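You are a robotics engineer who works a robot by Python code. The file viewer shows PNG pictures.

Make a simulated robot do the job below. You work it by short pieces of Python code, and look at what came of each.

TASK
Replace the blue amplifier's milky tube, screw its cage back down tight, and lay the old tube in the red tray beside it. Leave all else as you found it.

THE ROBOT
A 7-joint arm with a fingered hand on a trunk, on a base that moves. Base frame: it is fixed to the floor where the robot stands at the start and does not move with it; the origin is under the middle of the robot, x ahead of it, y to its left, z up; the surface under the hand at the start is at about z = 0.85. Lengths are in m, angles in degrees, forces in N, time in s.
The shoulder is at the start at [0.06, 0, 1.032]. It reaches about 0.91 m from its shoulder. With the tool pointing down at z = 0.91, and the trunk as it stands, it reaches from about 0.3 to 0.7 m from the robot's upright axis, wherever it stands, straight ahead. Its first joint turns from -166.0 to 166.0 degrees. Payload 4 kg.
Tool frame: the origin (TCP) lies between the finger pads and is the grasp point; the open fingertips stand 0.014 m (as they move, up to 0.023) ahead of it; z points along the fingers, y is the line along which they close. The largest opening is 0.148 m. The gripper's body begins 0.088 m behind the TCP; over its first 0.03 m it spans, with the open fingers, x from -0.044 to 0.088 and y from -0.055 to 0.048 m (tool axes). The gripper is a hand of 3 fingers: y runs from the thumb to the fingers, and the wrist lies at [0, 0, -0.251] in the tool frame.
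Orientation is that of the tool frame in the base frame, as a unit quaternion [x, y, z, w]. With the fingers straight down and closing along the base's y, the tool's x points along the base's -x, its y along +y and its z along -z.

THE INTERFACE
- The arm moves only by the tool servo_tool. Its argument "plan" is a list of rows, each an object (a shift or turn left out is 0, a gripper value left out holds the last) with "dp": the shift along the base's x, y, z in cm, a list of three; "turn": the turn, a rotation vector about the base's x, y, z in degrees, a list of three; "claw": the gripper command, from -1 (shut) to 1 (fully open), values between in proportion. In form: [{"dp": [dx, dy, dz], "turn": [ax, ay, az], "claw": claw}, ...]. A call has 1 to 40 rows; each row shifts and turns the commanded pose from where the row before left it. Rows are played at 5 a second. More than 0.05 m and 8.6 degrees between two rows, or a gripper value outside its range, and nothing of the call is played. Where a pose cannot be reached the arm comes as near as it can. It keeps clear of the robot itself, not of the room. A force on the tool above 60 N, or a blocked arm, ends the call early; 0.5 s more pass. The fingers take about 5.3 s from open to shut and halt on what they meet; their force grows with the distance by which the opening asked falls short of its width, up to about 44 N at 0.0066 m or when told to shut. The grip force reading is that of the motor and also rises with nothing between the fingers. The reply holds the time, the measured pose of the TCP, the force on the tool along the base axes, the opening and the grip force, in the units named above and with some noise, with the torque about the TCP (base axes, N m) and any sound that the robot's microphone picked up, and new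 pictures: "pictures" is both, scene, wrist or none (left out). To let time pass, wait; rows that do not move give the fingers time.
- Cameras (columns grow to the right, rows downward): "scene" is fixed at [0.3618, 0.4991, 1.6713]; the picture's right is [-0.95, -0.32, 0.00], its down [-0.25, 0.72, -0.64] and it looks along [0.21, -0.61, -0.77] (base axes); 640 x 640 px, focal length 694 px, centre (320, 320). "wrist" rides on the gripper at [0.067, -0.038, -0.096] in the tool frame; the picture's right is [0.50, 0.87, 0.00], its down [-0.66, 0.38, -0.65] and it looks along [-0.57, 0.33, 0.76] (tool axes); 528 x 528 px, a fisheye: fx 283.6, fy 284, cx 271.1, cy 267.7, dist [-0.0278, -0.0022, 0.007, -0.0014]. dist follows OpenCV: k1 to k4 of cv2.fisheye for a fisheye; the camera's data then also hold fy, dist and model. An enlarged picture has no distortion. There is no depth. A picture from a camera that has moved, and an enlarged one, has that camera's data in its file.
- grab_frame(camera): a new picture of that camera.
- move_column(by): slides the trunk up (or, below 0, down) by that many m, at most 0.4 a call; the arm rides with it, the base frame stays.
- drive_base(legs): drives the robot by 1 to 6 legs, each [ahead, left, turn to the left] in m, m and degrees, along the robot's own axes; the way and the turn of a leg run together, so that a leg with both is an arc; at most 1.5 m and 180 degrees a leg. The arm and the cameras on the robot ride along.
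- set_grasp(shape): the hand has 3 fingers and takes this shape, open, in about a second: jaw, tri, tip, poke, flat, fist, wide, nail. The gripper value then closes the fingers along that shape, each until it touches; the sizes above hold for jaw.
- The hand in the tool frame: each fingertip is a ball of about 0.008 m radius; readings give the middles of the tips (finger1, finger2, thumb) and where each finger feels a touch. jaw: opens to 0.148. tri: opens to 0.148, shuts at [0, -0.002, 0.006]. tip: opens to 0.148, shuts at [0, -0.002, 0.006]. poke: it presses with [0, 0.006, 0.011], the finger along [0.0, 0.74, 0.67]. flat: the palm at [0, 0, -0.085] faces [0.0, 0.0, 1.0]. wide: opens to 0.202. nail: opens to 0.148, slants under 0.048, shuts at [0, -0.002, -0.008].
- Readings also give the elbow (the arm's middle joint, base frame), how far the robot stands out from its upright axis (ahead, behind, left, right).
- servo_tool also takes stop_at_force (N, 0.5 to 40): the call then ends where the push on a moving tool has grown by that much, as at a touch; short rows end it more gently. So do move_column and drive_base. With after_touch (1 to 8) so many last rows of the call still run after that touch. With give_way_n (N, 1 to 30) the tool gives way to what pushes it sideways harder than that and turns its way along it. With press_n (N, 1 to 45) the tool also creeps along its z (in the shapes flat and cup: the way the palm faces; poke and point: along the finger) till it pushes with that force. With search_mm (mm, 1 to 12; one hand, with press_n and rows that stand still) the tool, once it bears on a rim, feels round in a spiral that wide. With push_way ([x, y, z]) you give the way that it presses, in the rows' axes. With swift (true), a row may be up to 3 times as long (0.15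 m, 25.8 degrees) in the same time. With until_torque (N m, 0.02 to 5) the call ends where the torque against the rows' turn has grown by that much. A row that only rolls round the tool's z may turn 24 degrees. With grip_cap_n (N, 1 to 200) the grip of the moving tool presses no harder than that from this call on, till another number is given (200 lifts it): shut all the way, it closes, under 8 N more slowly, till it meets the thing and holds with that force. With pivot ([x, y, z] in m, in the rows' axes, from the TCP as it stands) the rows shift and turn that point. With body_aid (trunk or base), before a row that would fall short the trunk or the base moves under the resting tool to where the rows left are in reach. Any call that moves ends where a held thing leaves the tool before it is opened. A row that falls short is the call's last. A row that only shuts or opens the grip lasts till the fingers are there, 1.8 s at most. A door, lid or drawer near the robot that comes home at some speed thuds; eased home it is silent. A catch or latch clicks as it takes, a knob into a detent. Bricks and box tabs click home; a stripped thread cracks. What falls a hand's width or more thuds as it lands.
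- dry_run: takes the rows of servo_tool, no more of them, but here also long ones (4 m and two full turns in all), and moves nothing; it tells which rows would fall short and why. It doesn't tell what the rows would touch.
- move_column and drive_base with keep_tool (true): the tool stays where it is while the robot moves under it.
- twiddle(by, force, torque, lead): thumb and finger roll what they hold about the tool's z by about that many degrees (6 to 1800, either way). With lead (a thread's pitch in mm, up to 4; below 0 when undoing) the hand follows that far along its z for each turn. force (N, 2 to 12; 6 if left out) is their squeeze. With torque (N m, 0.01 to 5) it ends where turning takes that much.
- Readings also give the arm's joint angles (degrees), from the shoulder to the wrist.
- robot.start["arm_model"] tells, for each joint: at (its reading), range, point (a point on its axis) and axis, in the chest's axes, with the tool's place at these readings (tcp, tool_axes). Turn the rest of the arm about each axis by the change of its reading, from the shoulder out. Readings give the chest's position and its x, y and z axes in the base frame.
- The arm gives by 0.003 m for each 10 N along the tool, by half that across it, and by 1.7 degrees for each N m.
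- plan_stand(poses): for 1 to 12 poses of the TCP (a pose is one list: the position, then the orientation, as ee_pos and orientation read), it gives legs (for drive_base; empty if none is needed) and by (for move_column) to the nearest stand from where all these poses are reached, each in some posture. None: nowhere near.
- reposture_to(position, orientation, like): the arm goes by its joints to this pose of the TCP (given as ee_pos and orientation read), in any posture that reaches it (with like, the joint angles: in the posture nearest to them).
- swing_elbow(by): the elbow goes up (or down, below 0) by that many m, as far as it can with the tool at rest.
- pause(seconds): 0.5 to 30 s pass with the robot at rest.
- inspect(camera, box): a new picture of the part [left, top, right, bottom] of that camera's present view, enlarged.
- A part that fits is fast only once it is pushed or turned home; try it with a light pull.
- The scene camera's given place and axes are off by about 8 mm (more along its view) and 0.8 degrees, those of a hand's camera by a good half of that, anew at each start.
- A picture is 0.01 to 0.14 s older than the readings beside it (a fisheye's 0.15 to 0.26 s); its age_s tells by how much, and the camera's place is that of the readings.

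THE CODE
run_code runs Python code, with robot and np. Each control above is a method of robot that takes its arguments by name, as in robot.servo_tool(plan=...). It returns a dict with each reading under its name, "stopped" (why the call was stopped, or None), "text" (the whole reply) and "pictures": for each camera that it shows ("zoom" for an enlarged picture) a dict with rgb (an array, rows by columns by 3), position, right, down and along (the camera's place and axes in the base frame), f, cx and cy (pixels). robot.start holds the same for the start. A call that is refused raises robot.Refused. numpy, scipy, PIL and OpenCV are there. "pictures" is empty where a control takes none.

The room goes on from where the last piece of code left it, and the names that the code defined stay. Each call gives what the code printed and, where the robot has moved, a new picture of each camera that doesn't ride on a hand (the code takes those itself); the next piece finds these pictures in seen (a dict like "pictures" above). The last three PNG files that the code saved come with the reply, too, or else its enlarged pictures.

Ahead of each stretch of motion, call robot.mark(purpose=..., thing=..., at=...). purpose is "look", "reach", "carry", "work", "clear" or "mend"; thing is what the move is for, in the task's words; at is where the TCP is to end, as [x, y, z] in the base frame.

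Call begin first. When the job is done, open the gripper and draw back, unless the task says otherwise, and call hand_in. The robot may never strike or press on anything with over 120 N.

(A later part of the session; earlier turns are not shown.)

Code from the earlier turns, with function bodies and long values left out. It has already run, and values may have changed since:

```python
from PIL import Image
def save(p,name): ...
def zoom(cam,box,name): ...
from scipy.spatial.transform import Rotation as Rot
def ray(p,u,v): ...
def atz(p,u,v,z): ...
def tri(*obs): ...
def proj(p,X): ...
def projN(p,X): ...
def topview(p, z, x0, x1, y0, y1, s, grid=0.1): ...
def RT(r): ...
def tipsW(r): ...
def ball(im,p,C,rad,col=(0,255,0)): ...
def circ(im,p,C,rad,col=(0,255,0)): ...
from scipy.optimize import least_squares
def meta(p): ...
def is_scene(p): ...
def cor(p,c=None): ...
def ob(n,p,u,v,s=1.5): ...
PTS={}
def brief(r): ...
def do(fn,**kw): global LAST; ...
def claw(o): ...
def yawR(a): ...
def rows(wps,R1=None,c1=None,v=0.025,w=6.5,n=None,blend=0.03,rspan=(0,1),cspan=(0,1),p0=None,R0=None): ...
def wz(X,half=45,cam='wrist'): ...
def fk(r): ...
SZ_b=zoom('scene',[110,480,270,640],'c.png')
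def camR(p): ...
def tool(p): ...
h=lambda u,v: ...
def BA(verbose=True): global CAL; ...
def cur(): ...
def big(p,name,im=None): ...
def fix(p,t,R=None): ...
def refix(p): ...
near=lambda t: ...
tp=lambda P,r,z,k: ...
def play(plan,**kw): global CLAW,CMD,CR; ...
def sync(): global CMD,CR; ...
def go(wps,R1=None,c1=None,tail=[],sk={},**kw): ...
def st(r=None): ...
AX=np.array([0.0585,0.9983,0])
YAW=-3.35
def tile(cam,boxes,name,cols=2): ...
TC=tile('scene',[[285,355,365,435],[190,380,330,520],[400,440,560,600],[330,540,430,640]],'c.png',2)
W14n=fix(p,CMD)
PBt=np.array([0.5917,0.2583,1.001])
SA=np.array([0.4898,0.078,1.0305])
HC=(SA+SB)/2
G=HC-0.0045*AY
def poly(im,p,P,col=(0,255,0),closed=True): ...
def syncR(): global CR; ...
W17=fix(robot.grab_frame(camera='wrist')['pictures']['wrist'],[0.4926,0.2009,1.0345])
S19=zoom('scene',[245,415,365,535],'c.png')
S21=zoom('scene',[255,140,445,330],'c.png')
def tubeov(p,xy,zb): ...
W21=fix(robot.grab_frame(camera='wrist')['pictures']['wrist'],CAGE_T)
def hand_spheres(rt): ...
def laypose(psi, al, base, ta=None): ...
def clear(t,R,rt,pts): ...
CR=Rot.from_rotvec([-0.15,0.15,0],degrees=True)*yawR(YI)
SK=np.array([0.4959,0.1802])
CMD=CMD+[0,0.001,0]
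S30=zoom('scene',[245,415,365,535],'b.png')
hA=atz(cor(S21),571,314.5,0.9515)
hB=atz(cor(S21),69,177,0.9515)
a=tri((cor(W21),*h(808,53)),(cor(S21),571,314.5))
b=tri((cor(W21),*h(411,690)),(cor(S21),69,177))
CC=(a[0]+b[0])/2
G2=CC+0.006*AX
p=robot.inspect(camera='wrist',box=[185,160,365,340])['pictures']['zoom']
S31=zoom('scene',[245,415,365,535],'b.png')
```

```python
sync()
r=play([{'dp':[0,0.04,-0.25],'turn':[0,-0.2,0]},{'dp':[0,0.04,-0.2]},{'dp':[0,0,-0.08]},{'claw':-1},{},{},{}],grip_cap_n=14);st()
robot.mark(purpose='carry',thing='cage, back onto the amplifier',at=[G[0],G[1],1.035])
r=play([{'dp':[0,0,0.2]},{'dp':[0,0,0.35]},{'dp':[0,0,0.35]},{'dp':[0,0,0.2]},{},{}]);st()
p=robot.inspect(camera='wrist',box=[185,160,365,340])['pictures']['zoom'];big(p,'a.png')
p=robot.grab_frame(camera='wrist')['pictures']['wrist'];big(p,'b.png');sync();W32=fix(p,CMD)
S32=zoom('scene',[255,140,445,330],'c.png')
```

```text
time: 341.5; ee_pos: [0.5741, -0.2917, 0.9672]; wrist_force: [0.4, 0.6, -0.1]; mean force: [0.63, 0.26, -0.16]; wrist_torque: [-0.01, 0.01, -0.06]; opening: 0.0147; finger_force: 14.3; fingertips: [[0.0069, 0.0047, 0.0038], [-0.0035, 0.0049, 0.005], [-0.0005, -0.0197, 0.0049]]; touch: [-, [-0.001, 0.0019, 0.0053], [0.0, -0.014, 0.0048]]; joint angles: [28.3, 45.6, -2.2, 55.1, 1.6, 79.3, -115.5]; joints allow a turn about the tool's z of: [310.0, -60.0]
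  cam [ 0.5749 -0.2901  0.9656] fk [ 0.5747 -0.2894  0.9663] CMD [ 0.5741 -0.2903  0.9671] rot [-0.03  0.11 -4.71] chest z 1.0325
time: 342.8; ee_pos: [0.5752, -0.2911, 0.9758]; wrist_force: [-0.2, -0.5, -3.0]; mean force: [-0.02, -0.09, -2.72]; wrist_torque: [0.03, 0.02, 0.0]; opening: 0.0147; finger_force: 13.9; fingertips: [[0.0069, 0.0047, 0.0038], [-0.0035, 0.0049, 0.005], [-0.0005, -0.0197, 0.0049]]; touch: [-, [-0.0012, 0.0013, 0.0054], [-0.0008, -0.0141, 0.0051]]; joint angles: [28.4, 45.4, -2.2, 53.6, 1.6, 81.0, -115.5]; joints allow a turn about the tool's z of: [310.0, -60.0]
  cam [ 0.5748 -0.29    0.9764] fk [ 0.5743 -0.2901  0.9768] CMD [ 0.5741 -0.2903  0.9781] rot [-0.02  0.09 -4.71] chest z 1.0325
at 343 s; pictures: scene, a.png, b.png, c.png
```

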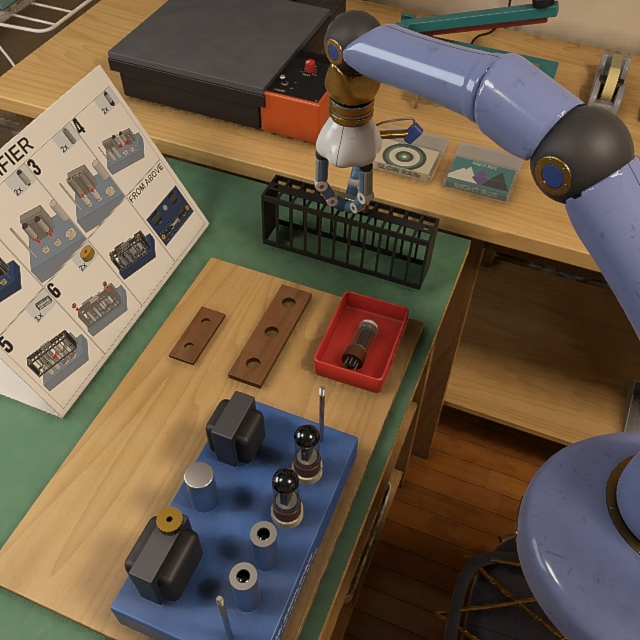

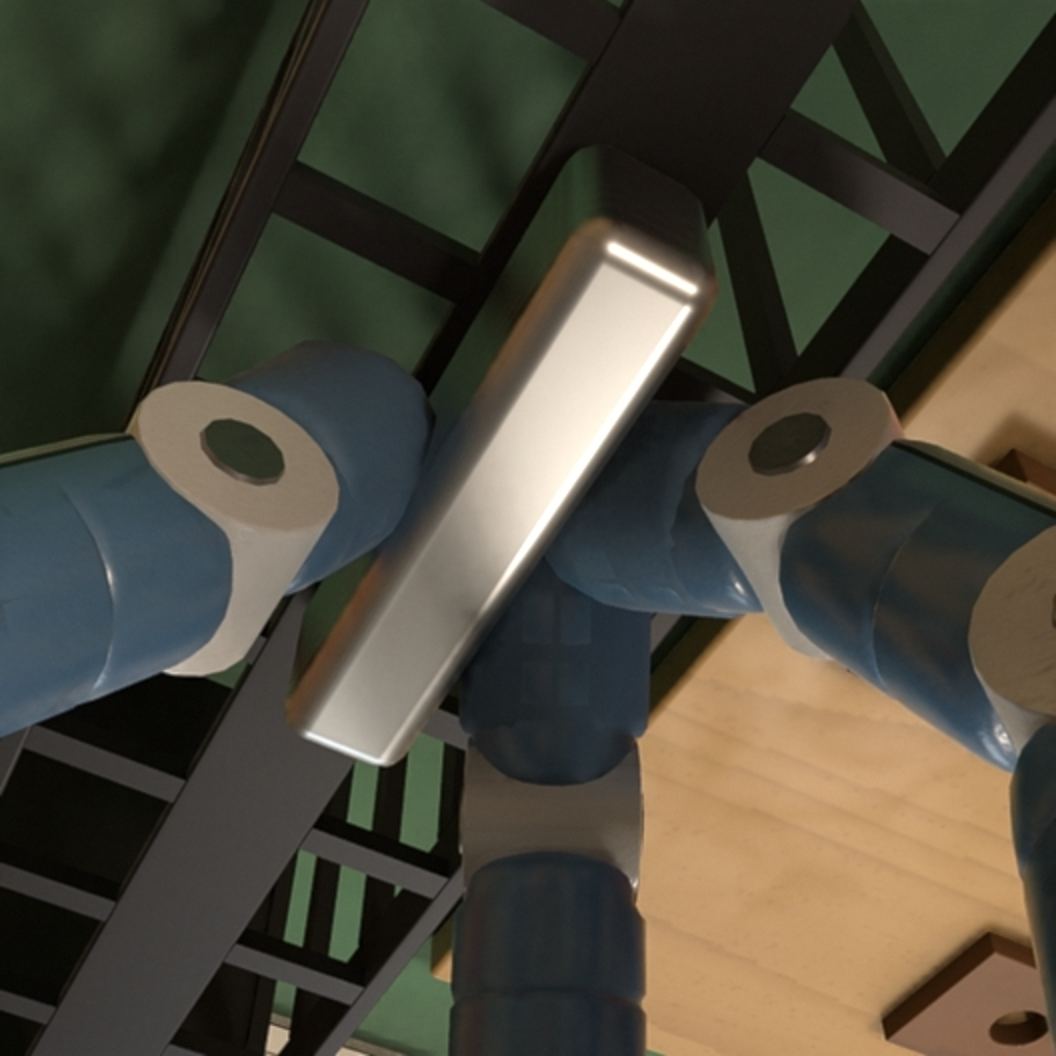

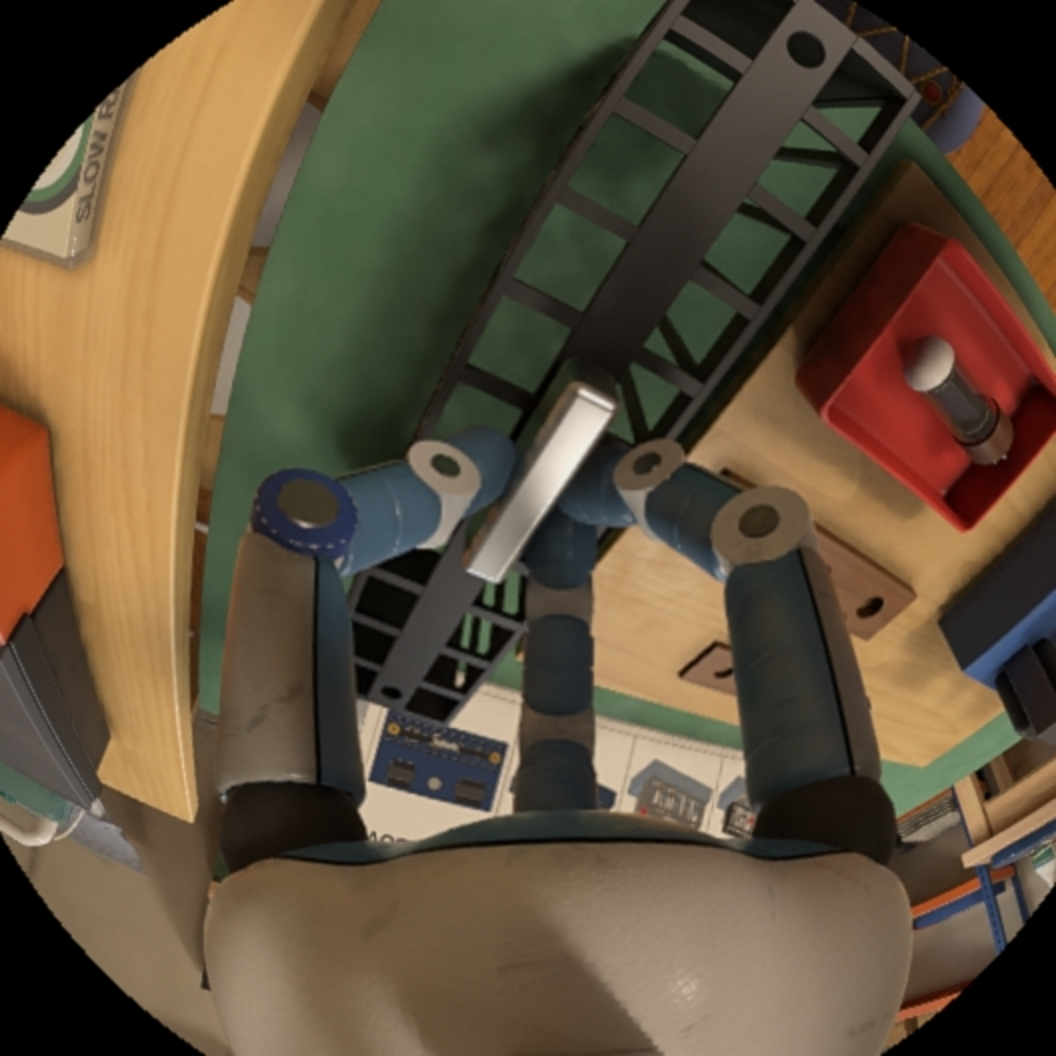

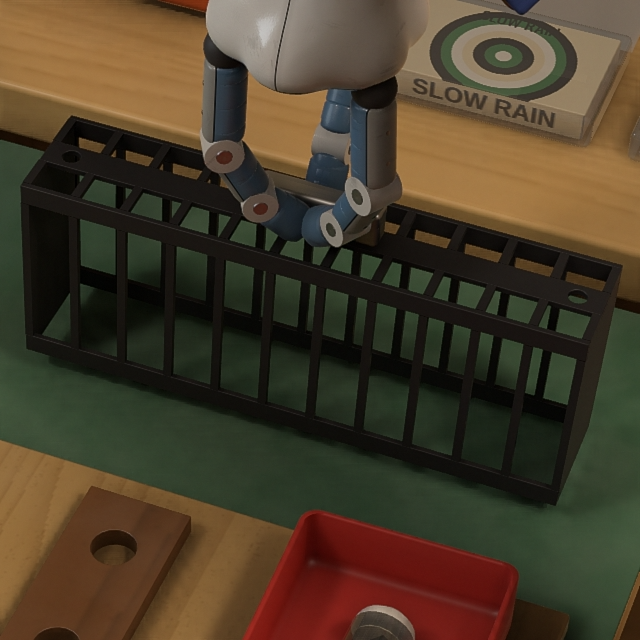

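```python
print(PTS['cagec1']-SA,PTS['cagec2']-SA)
# cage frame: y from hole A to hole B, x to the thumb's side, z up, origin on top between the holes
CM=dict(hA=[0,-.1223,0],hB=[0,.1223,0],tAf=[-.029,-.135,0],tAt=[.029,-.135,0],tBf=[-.029,.135,0],tBt=[.029,.135,0],bAf=[-.029,-.135,-.1],bBf=[-.029,.135,-.1],bBt=[.029,.135,-.1],bAt=[.029,-.135,-.1])
def fitcage(obs,t0,yaw0):
    def f(x):
        R=Rot.from_rotvec(x[3:])*Rot.from_euler('z',yaw0,degrees=True)
        return np.concatenate([(proj(cor(p),x[:3]+R.apply(CM[n]))-[u,v])/s for n,p,u,v,s in obs])
    s=least_squares(f,np.r_[t0,0,0,0]);print('cage',s.x[:3],np.degrees(s.x[3:]).round(2),'res',s.fun.round(1))
    return s.x[:3],Rot.from_rotvec(s.x[3:])*Rot.from_euler('z',yaw0,degrees=True)
o21=[(n,S21,u,v,1.5) for n,u,v in[('hA',571,314.5),('hB',69,177),('tAf',582,360),('tAt',616,281),('tBf',20,208),('tBt',70,136),('bAf',555,516),('bBf',30,364)]]+[(n,W21,*h(u,v),.7) for n,u,v in[('hA',808,53),('hB',411,690),('tAf',921,99),('tBf',468,720)]]
fitcage(o21,CC,-90+YAW)
o32=[(n,S32,u,v,1.5) for n,u,v in[('hA',578,296),('hB',71,156.5),('tAf',588,341),('tAt',621,265),('tBf',21,187),('tBt',73,117),('bAf',556,505),('bBf',26,347)]]+[(n,W32,*h(u,v),.7) for n,u,v in[('hA',806,49),('hB',392,692),('tAf',918,94),('tBf',448,722)]]
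tc,Rc=fitcage(o32,CC,-90+YAW)
syncR()
def target(tc,Rc,ztop):
    dR=Rot.from_euler('z',YAW,degrees=True)*Rc.inv()
    return np.array([HC[0],HC[1],ztop])+dR.apply(CMD-tc),dR*CR
tt,Rt=target(tc,Rc,1.145);print(tt,(Rt*yawR(90+YAW).inv()).as_rotvec(degrees=True))
wps=[[CMD[0],CMD[1],1.065],[0.515,-0.02,1.172],[tt[0],tt[1],1.168]];kw=dict(R1=Rt,n=40,blend=0.06,rspan=(0.14,0.95))
d=robot.dry_run(plan=rows(wps,p0=CMD,R0=CR,**kw));print(d['text'])
```

```text
[ 0.0278 -0.014  -0.0128] [-0.0294 -0.0111 -0.0124]
cage [ 0.5737 -0.2963  0.95  ] [-0.83  0.06  0.42] res [-0.2 -0.4 -0.1  1.6 -1.2  2.7 -0.  -0.8 -1.1  1.8 -0.5 -0.1 -0.6  0.2  0.7  0.6 -0.5 -0.9 -1.1  0.9  1.6 -1.3 -2.2  1.8]
cage [ 0.5725 -0.2978  0.9602] [ 0.75 -0.73  0.73] res [-0.7  0.6 -0.1  1.7 -0.6  3.3  0.5 -0.4 -0.6  1.3 -1.4 -0.1  0.1 -1.   1.4  1.2 -1.7 -2.  -1.6 -0.2  2.3  0.6 -1.7  3.4]
[0.4892 0.2025 1.1611] [-0.8118 -0.7771 -2.0892]
every row is in reach
fingertips at the last pose, as now bent (base frame): [[0.483, 0.196, 1.164], [0.484, 0.207, 1.163], [0.508, 0.201, 1.164]]
at 343 s; pictures: scene
```

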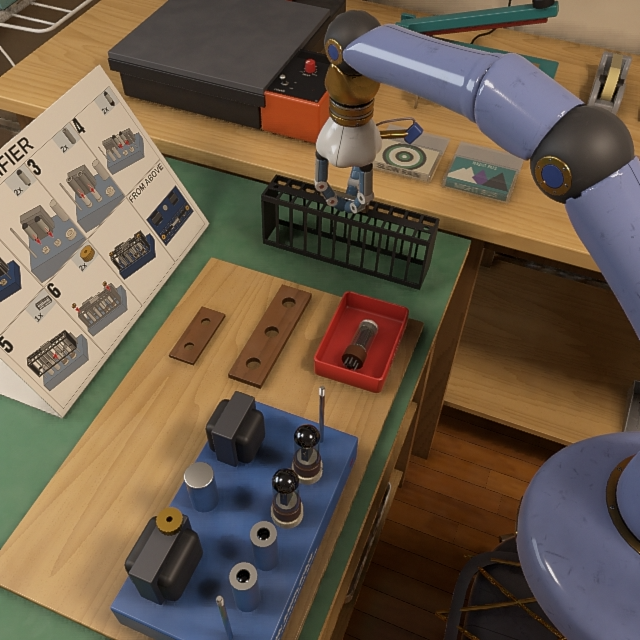

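```python
for k in('bAf','bBf','bBt','bAt'): CM[k][2]=-0.1018
Rt=Rot.from_rotvec([0,-0.75,0],degrees=True)*Rt;kw['R1']=Rt
r=go(wps,**kw);st();sync()
p=robot.grab_frame(camera='wrist')['pictures']['wrist'];big(p,'b.png');W33=fix(p,CMD)
S33=zoom('scene',[150,490,300,640],'a.png');S33b=zoom('scene',[270,280,400,410],'c.png')
```

```text
time: 351.2; ee_pos: [0.4904, 0.2029, 1.1691]; wrist_force: [0.4, 0.1, -2.5]; wrist_torque: [-0.03, 0.05, -0.02]; opening: 0.0142; finger_force: 14.2; fingertips: [[0.0069, 0.0047, 0.0038], [-0.0035, 0.0049, 0.005], [0.0006, -0.017, 0.0052]]; touch: [-, [-0.0021, 0.0013, 0.0048], [0.0002, -0.0133, 0.0051]]; joint angles: [-12.1, 22.4, 22.4, 59.4, -10.0, 98.9, -143.4]; joints allow a turn about the tool's z of: [330.0, -30.0]
  cam [0.4893 0.2029 1.1689] fk [0.4886 0.2024 1.1688] CMD [0.4892 0.2025 1.168 ] rot [-1.77 -0.53 84.71] chest z 1.0323
at 351 s; pictures: scene, b.png, a.png, c.png
```

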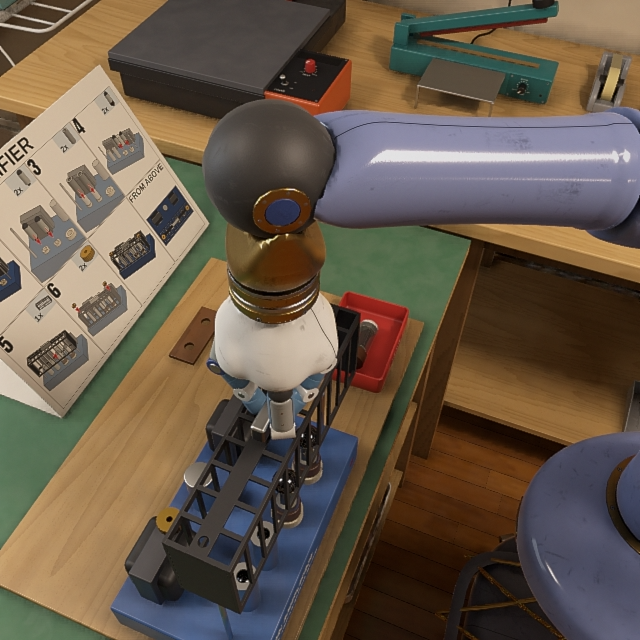

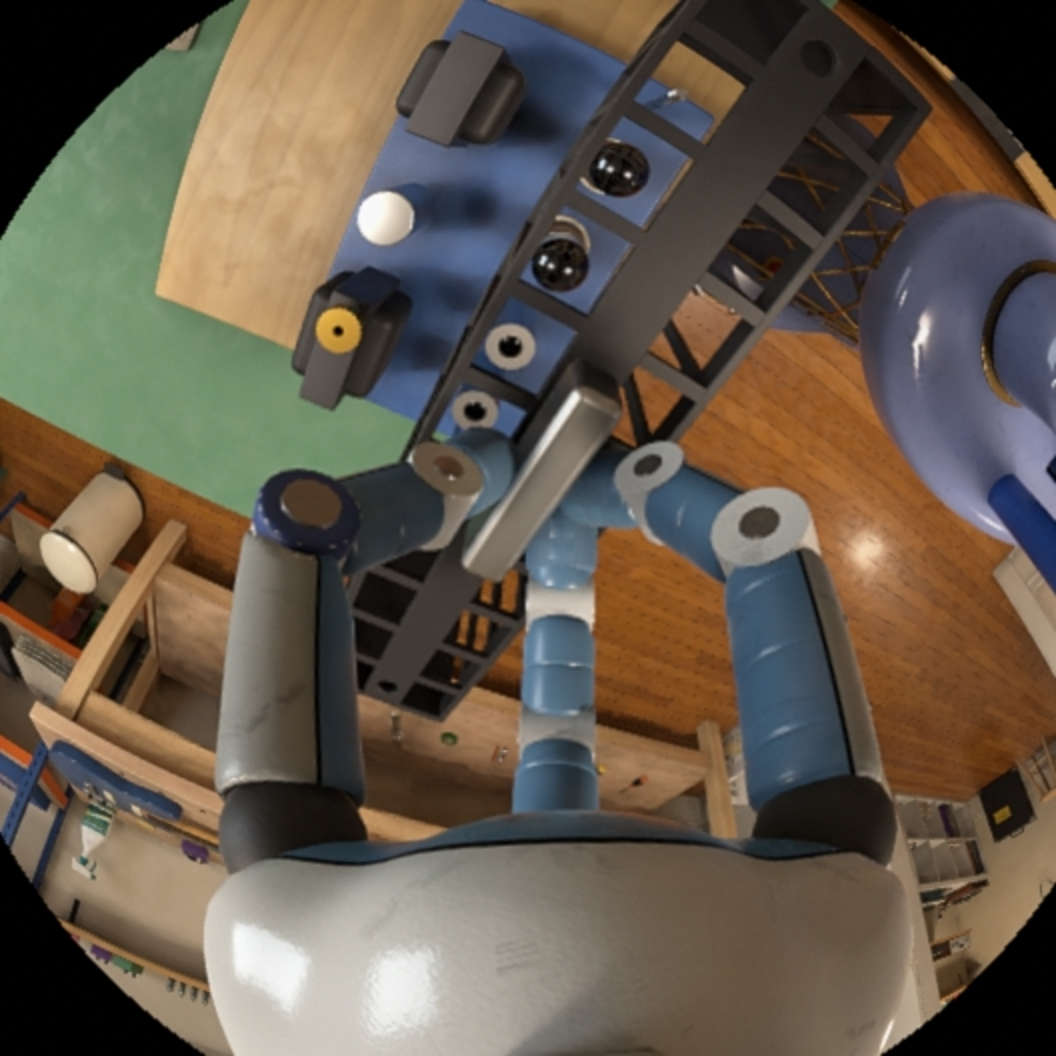

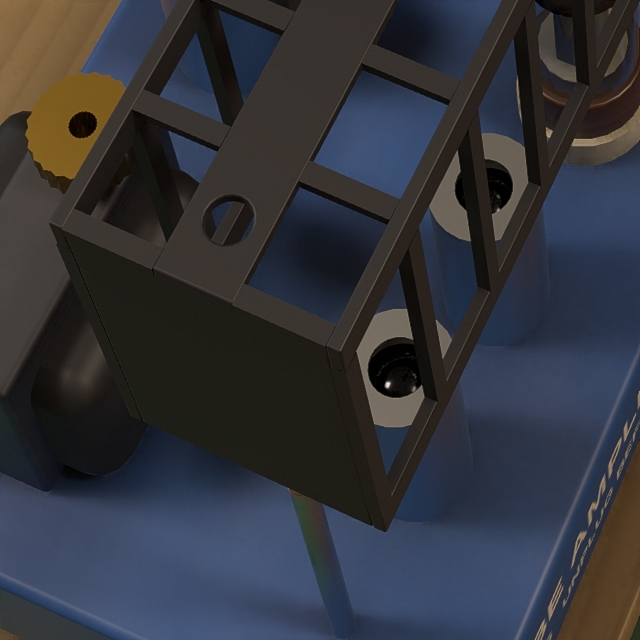

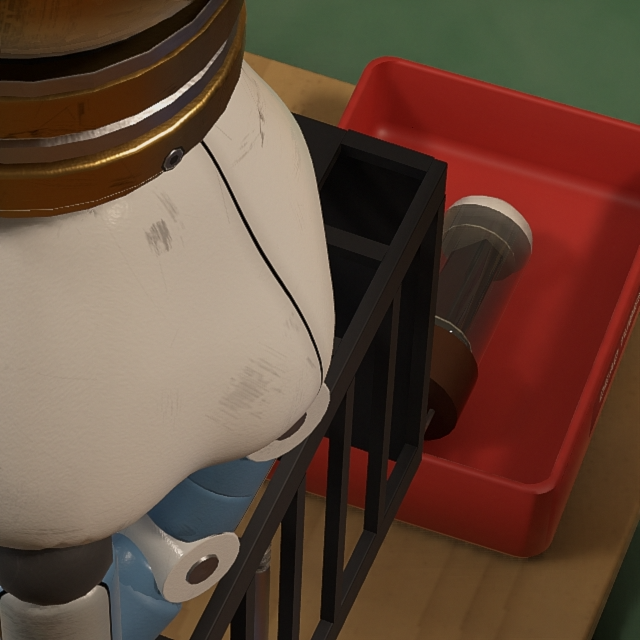

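```python
o33=[(n,S33,u,v,2) for n,u,v in[('hB',229,220),('tBf',342,355),('tBt',51,223),('bBf',386,531),('bBt',131,417)]]+[(n,S33b,u,v,2) for n,u,v in[('tAf',447,164),('bAf',420,462)]]+[(n,W33,*h(u,v),.7) for n,u,v in[('hA',819,58),('hB',387,686),('tAf',932,106),('tBf',442,719)]]
tc,Rc=fitcage(o33,[HC[0],HC[1],1.15],YAW);print(HC)
o0=[(n,SZ_b,u,v,2) for n,u,v in[('tBf',545,602),('tBt',306,499)]]+[(n,TC[0],u,v,3) for n,u,v in[('hA',299.5,311),('tAf',527,309),('tAt',146,178)]]+[(n,W17,*h(u,v),.7) for n,u,v in[('hA',824,69),('hB',385,684),('tAf',932,119),('tBf',440,716)]]
fitcage(o0,[HC[0],HC[1],1.02],YAW)
CR=cur()[1];tt,Rt=target(tc,Rc,1.042);print(tt,CMD,(Rt*CR.inv()).as_rotvec(degrees=True))
```

```text
cage [0.4954 0.1988 1.1521] [-0.79 -0.49 -0.86] res [-0.8  1.6 -1.2 -0.3 -1.5  0.6 -0.5  1.4 -0.3 -0.2 -0.5  1.9 -0.4  1.8  1.9 -4.1  2.4 -1.1  3.  -1.5  2.4  0.9]
[0.4968 0.2001 1.0305]
cage [0.4968 0.1997 1.0157] [-0.22 -1.52  0.2 ] res [-3.5 -0.6 -0.4 -1.  -0.5  1.1 -0.7  1.2 -1.5 -0.2  0.8 -0.5  3.6 -0.6  1.1  0.4  2.9  0.3]
[0.4907 0.2036 1.0589] [0.4892 0.2026 1.1689] [0.7932 0.4928 0.8644]
at 351 s; pictures: none, as the robot has not moved
```

```python
Rt=Rot.from_rotvec([0.6,0.2,0.9],degrees=True)*CR
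r=go([[tt[0],tt[1],1.15],[tt[0],tt[1],1.0545]],R1=Rt,v=0.007,rspan=(0,0.2),sk=dict(stop_at_force=2.5));st();sync()
W34a=fix(robot.inspect(camera='wrist',box=[380,5,440,65])['pictures']['zoom'],CMD);W34b=fix(robot.inspect(camera='wrist',box=[163,312,223,372])['pictures']['zoom'],CMD)
S34b=zoom('scene',[180,560,260,640],'a.png');S34a=zoom('scene',[285,355,365,435],'a.png')
Image.fromarray(np.hstack([S34a['rgb'],S34b['rgb']])).save('a.png');Image.fromarray(np.hstack([W34a['rgb'],W34b['rgb']])).save('b.png')
```

```text
time: 356.8; ee_pos: [0.4906, 0.2028, 1.0542]; wrist_force: [0.4, -0.1, -2.2]; wrist_torque: [0.03, 0.01, 0.0]; opening: 0.0141; finger_force: 13.5; fingertips: [[0.007, 0.0055, 0.0034], [-0.0033, 0.0064, 0.0054], [0.0006, -0.017, 0.0052]]; touch: [-, [-0.0018, 0.0025, 0.0047], [-0.0004, -0.0137, 0.0049]]; joint angles: [-9.1, 20.8, 22.5, 82.2, -8.9, 77.7, -143.2]; joints allow a turn about the tool's z of: [330.0, -30.0]
  cam [0.4903 0.203  1.0553] fk [0.4902 0.2033 1.0547] CMD [0.4907 0.2036 1.0545] rot [-1.21 -0.72 85.23] chest z 1.0323
at 357 s; pictures: scene, a.png, b.png
```

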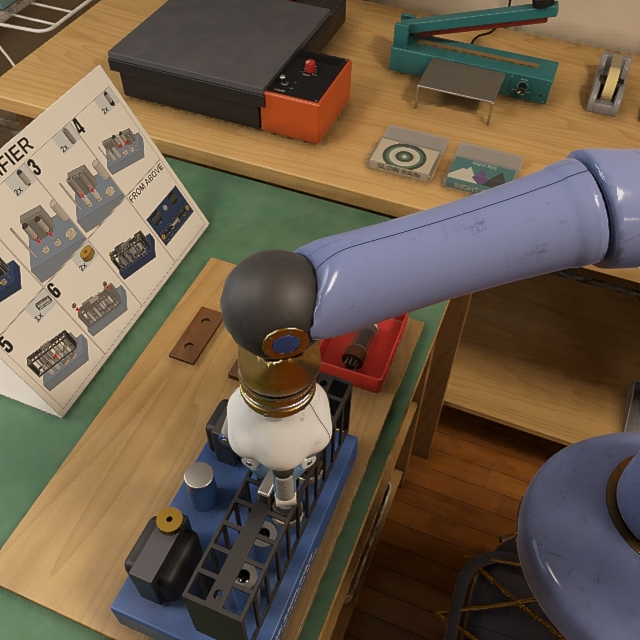

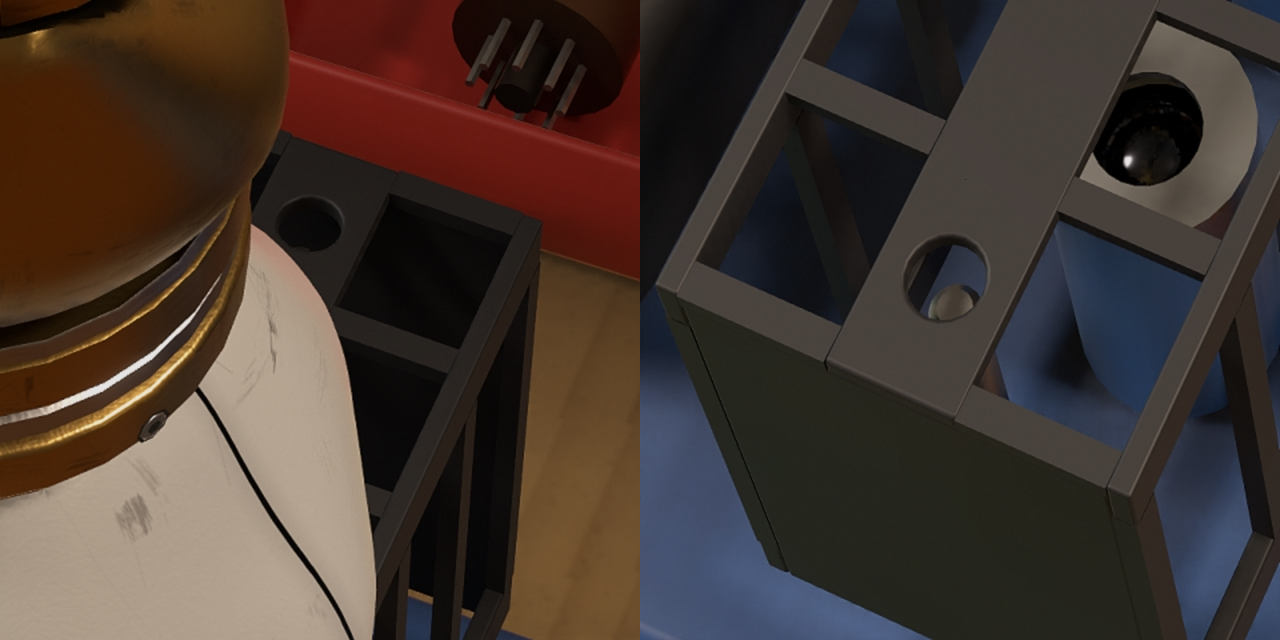

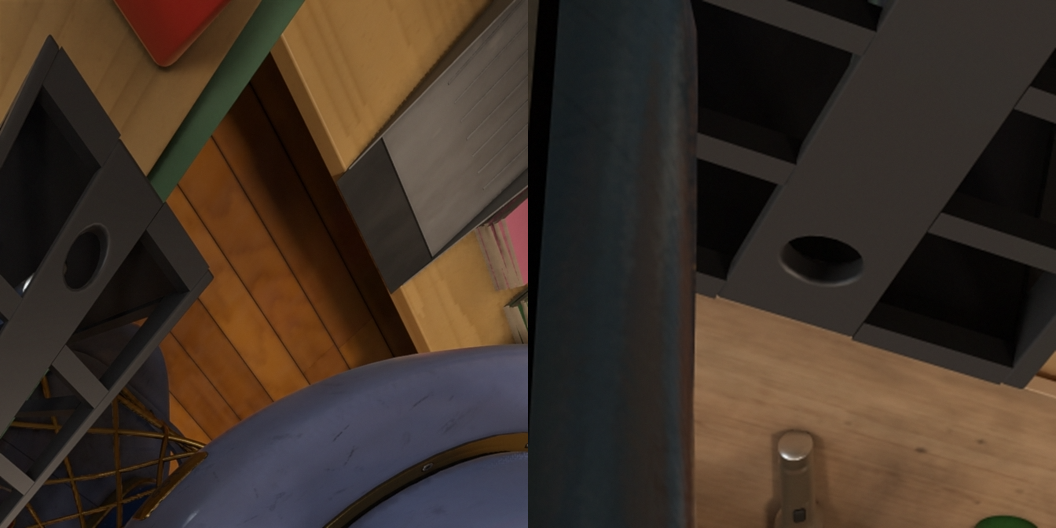

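```python
A=tri((cor(S34a),310,223.5),(cor(W34a),85,258));B=tri((cor(S34b),947-640,278),(cor(W34b),821-528,260));print(A,B)
sA=atz(cor(TC[0]),300.5,260,1.0305);sB=atz(cor(S34b),954-640,301,1.0305);print(sA,sB)
print('A',sA-A[0],'B',sB-B[0])
for z in(1.036,1.038): print(z,sA-atz(cor(S34a),310,223.5,z),sB-atz(cor(S34b),307,278,z))
```

```text
(array([0.4886, 0.0787, 1.0395]), [0.0005125321353853795, 0.0005125321353854285]) (array([0.5041, 0.322 , 1.0385]), [3.2193847319816634e-05, 3.2193847319931105e-05])
[0.4897 0.0783 1.0305] [0.5042 0.3218 1.0305]
A [ 0.001  -0.0004 -0.009 ] B [ 0.0001 -0.0002 -0.008 ]
1.036 [ 0.0005  0.0025 -0.0055] [-0.0005  0.0005 -0.0055]
1.038 [ 0.0009  0.0012 -0.0075] [ 0.     -0.     -0.0075]
at 357 s; pictures: none, as the robot has not moved
```

```python
r=play([{'dp':[0.05,0,-0.15],'turn':[0,0,0.15]}]+[{'dp':[0,0,-0.2]}]*7+[{'dp':[0,0,-0.12]}]*8,stop_at_force=3.5);st()
S35b=zoom('scene',[180,560,260,640],'a.png');S35a=zoom('scene',[285,355,365,435],'a.png')
Image.fromarray(np.hstack([S35a['rgb'],S35b['rgb']])).save('a.png')
p=robot.grab_frame(camera='wrist')['pictures']['wrist'];big(p,'b.png')
```

```text
time: 360.4; ee_pos: [0.4907, 0.2032, 1.0329]; wrist_force: [-0.2, -0.6, -1.6]; wrist_torque: [0.01, 0.04, 0.0]; opening: 0.0142; finger_force: 14.2; fingertips: [[0.007, 0.0055, 0.0034], [-0.0033, 0.0064, 0.0054], [0.0006, -0.017, 0.0052]]; touch: [-, [-0.002, 0.0023, 0.0055], [0.0004, -0.0136, 0.0052]]; joint angles: [-8.7, 21.4, 22.6, 85.3, -8.8, 74.1, -143.6]; joints allow a turn about the tool's z of: [330.0, -30.0]; stopped in row 15: the force on the tool changed by as much as was asked; the commanded pose now lies on the row's line, as far along as the tool got
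  cam [0.4917 0.2038 1.0325] fk [0.4898 0.2039 1.0328] CMD [0.4905 0.2037 1.0328] rot [-0.59 -0.88 85.76] chest z 1.0323
at 360 s; pictures: scene, a.png, b.png
```

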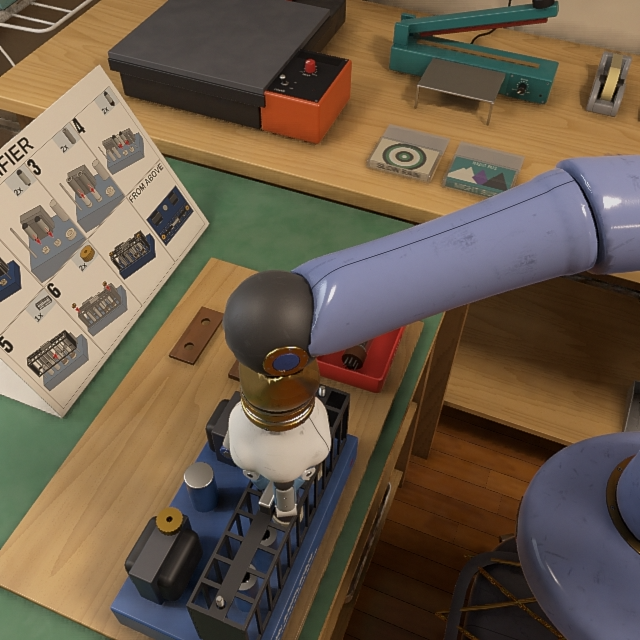

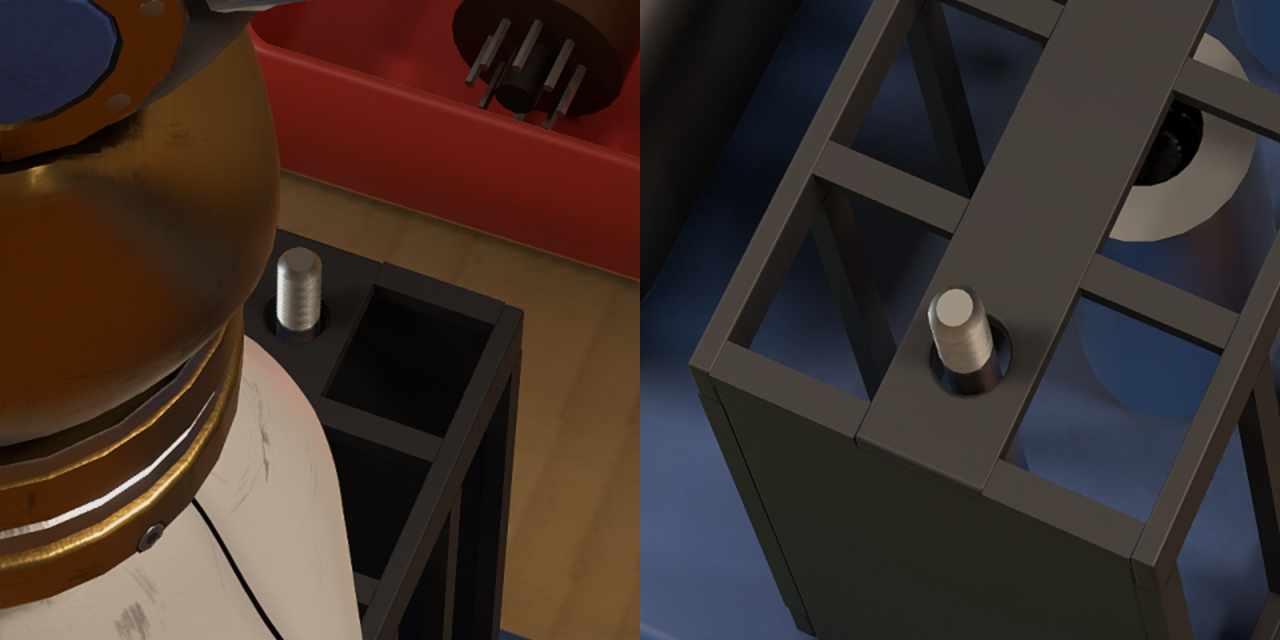

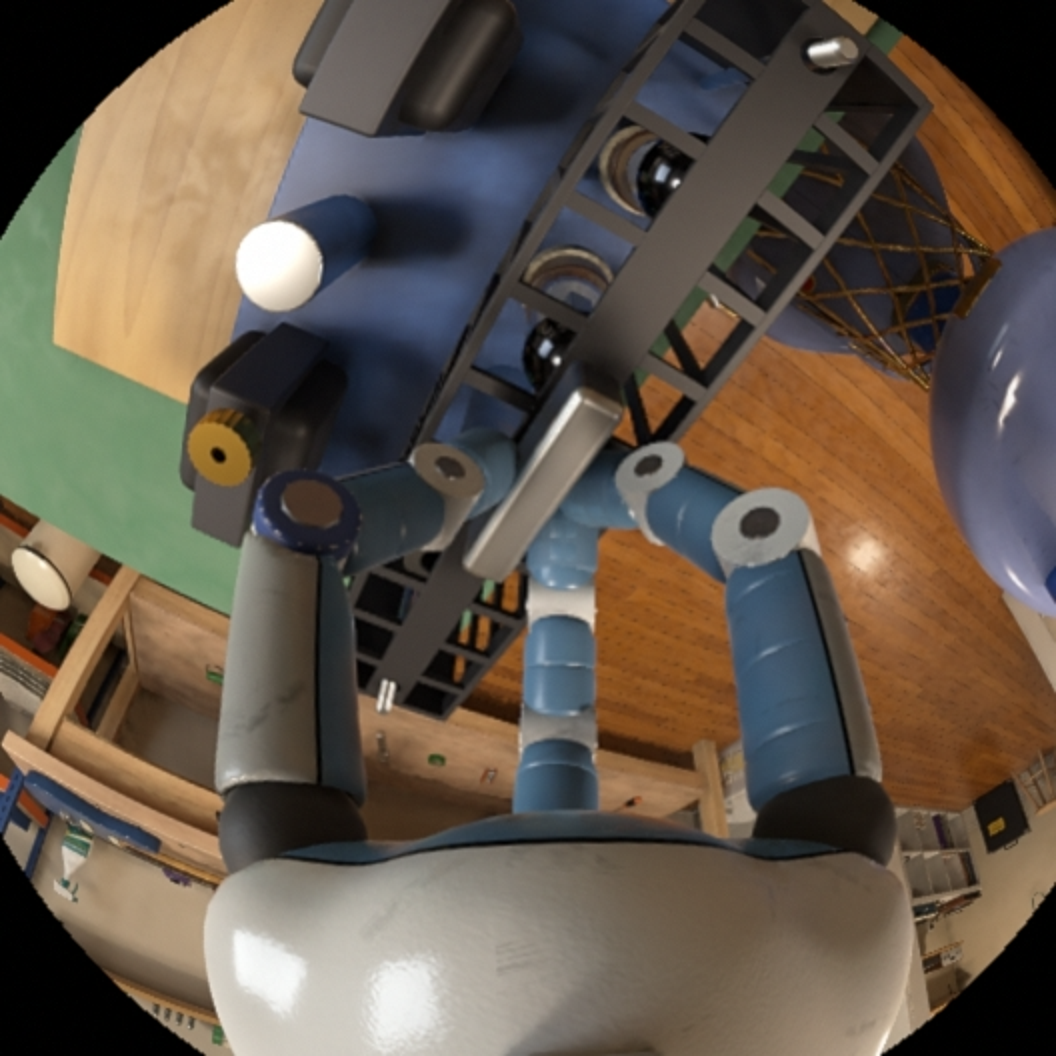

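```python
robot.mark(purpose='clear',thing='cage',at=[CMD[0],CMD[1],1.065])
r=play([{'claw':claw(0.04)}]);syncR()
robot.mark(purpose='reach',thing='second cage nut on the transformer',at=list(PBt))
r=go([[CMD[0],CMD[1],1.07],[PBt[0],PBt[1],1.06],[PBt[0],PBt[1],1.005]],R1=yawR(90+YAW),v=0.02,blend=0.03);st();sync()
p=robot.inspect(camera='wrist',box=[205,180,345,320])['pictures']['zoom'];W36=fix(p,CMD);im=p['rgb'].copy()
circ(im,cor(W36),[CMD[0],CMD[1],0.997],0.013);big(p,'a.png',im)
S36b=zoom('scene',[180,560,260,640],'b.png');S36a=zoom('scene',[285,355,365,435],'b.png')
Image.fromarray(np.hstack([S36a['rgb'],S36b['rgb']])).save('b.png')
```

```text
time: 364.8; ee_pos: [0.5903, 0.2587, 1.0042]; wrist_force: [0.7, 0.1, 0.0]; wrist_torque: [-0.01, -0.03, -0.01]; opening: 0.0407; finger_force: 0.1; fingertips: [[0.0239, 0.0143, 0.0061], [-0.0246, 0.0134, 0.0067], [-0.0008, -0.0286, 0.0063]]; joint angles: [-17.1, 46.5, 21.1, 48.8, -15.5, 86.8, -143.4]; joints allow a turn about the tool's z of: [340.0, -30.0]
  cam [0.5912 0.2586 1.0057] fk [0.5907 0.2582 1.0048] CMD [0.5917 0.2583 1.005 ] rot [-0.48  0.1  86.29] chest z 1.0323
at 365 s; pictures: scene, a.png, b.png
```

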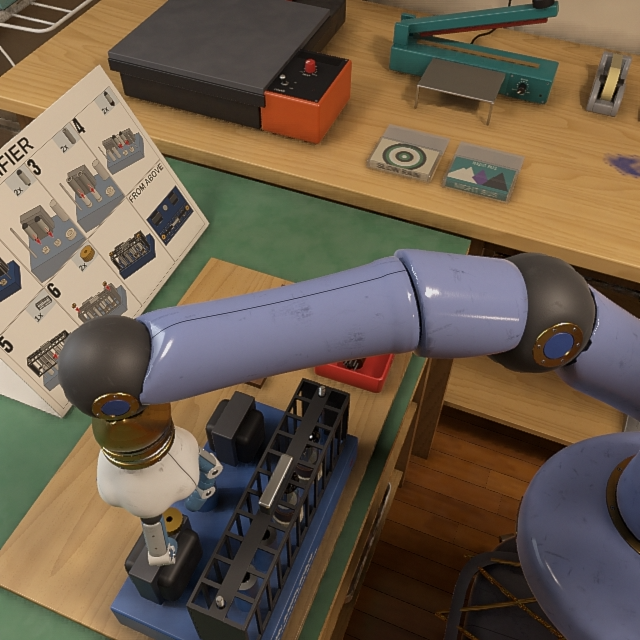

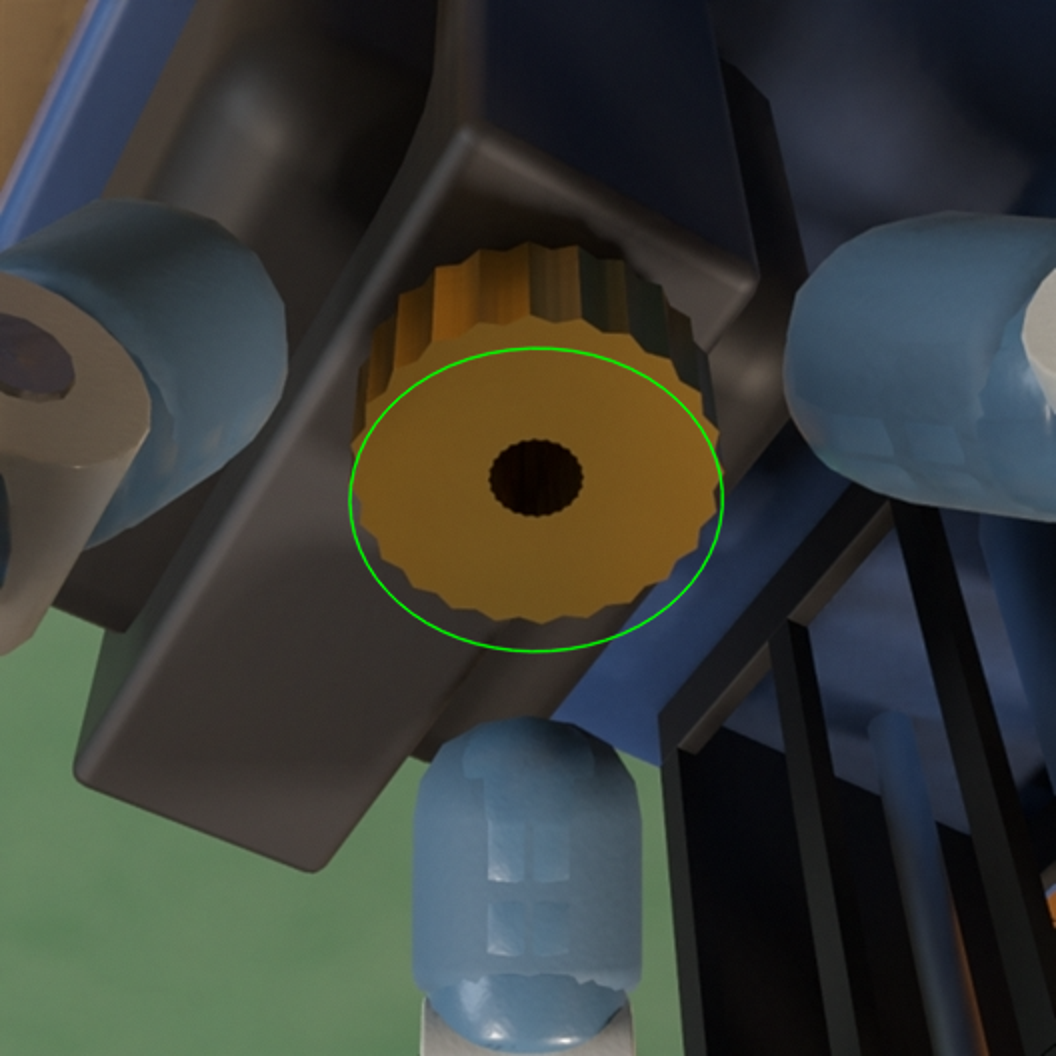

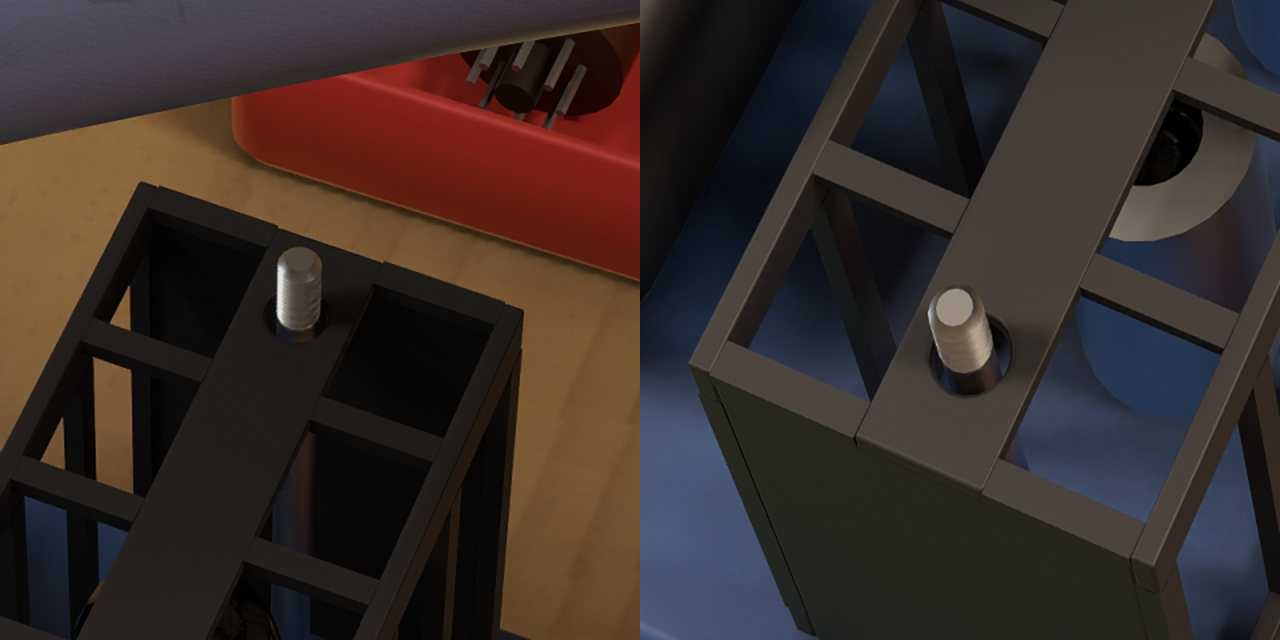

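```python
nb,e=tri((cor(S33),83,124),(cor(W36),*h(536,478)));print(nb,e,CMD)
CR=cur()[1]
r=go([[nb[0],nb[1],max(nb[2]+0.0035,0.9995)]],R1=yawR(90+YAW),n=3,tail=[{'claw':-1},{},{},{}],sk=dict(grip_cap_n=4));st()
a=robot.inspect(camera='wrist',box=[205,180,345,320])['pictures']['zoom']
robot.mark(purpose='carry',thing='second cage nut, back to its stud',at=[0.504,0.322,1.046])
r=play([{'dp':[0,0,0.2]},{'dp':[0,0,0.3]},{'dp':[0,0,0.2]}]);st()
b=robot.inspect(camera='wrist',box=[205,180,345,320])['pictures']['zoom']
Image.fromarray(np.hstack([a['rgb'],b['rgb'],W14n['rgb']])).save('a.png')
```

```text
[0.5914 0.2574 0.9952] [0.0002113451542758351, 0.00021134515427574012] [0.5907 0.2585 1.0049]
time: 367.3; ee_pos: [0.5921, 0.2559, 1.0002]; wrist_force: [-0.2, -0.1, 0.7]; mean force: [0.03, -0.18, 0.25]; wrist_torque: [0.0, -0.01, -0.02]; opening: 0.0209; finger_force: 3.8; fingertips: [[0.0155, 0.0086, 0.006], [-0.018, 0.0099, 0.0066], [0.0003, -0.0163, 0.0063]]; touch: [[0.0104, 0.0067, 0.006], [-0.0126, 0.0059, 0.0064], [-0.0009, -0.0106, 0.0062]]; joint angles: [-16.3, 46.4, 21.4, 50.0, -15.2, 85.6, -144.3]; joints allow a turn about the tool's z of: [340.0, -30.0]
  cam [0.593  0.2569 0.9986] fk [0.592  0.2558 0.9997] CMD [0.5914 0.2574 0.9995] rot [ 0.16 -0.18 86.78] chest z 1.0323
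time: 368.2; ee_pos: [0.5917, 0.2557, 1.006]; wrist_force: [-1.2, -0.4, -0.5]; wrist_torque: [0.01, 0.0, -0.01]; opening: 0.0209; finger_force: 4.0; fingertips: [[0.0155, 0.0086, 0.006], [-0.018, 0.0099, 0.0066], [0.0003, -0.0163, 0.0063]]; touch: [[0.0113, 0.0067, 0.0056], [-0.0119, 0.0064, 0.0055], [-0.0014, -0.0111, 0.006]]; joint angles: [-16.4, 46.3, 21.5, 48.9, -15.2, 86.8, -144.3]; joints allow a turn about the tool's z of: [340.0, -30.0]
  cam [0.5912 0.2568 1.0067] fk [0.5914 0.2556 1.0069] CMD [0.5914 0.2574 1.0065] rot [ 0.19 -0.22 86.82] chest z 1.0323
at 368 s; pictures: scene, a.png
```

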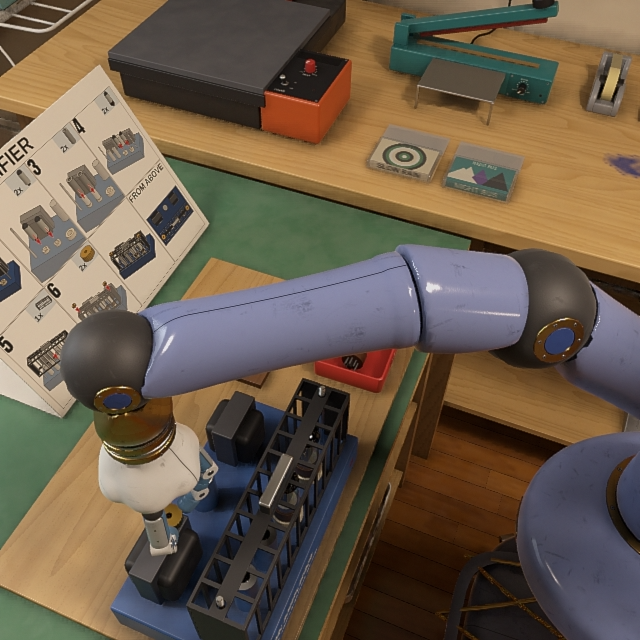

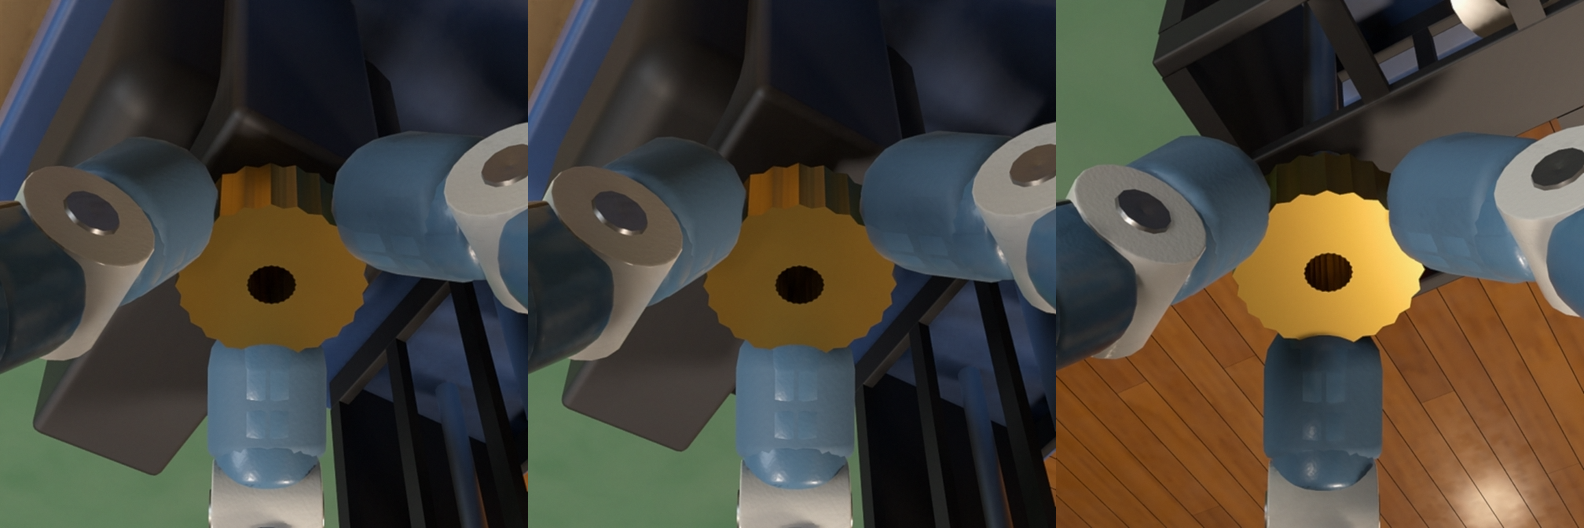

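```python
sync();SB=np.array([0.5041,0.3220,1.0305])
noff=CR.apply([-0.0006,0.0005,0]);g=SB-noff
r=go([[CMD[0],CMD[1],1.068],[g[0],g[1],1.068]],v=0.012,blend=0.035);st();sync()
p=robot.inspect(camera='wrist',box=[215,160,335,280])['pictures']['zoom'];W37=fix(p,CMD);im=p['rgb'].copy()
circ(im,cor(W37),SB,0.002);circ(im,cor(W37),CMD+noff-[0,0,0.003],0.013);circ(im,cor(W37),[*(CMD+noff)[:2],1.0305],0.003,(255,0,0));big(p,'a.png',im)
S37=zoom('scene',[170,550,260,640],'b.png')
```

```text
time: 372.2; ee_pos: [0.5049, 0.323, 1.0694]; wrist_force: [0.2, -0.3, -1.0]; wrist_torque: [-0.03, 0.03, -0.01]; opening: 0.0212; finger_force: 4.1; fingertips: [[0.0155, 0.0086, 0.006], [-0.018, 0.0099, 0.0066], [0.0003, -0.0163, 0.0063]]; touch: [[0.0101, 0.0066, 0.0059], [-0.0122, 0.0068, 0.0055], [-0.001, -0.0103, 0.0058]]; joint angles: [-24.1, 36.8, 23.5, 54.8, -13.7, 90.4, -133.7]; joints allow a turn about the tool's z of: [330.0, -40.0]
  cam [0.5047 0.3232 1.0687] fk [0.5046 0.3224 1.0698] CMD [0.5046 0.3214 1.068 ] rot [ 0.11 -0.28 86.81] chest z 1.0323
at 372 s; pictures: scene, a.png, b.png
```

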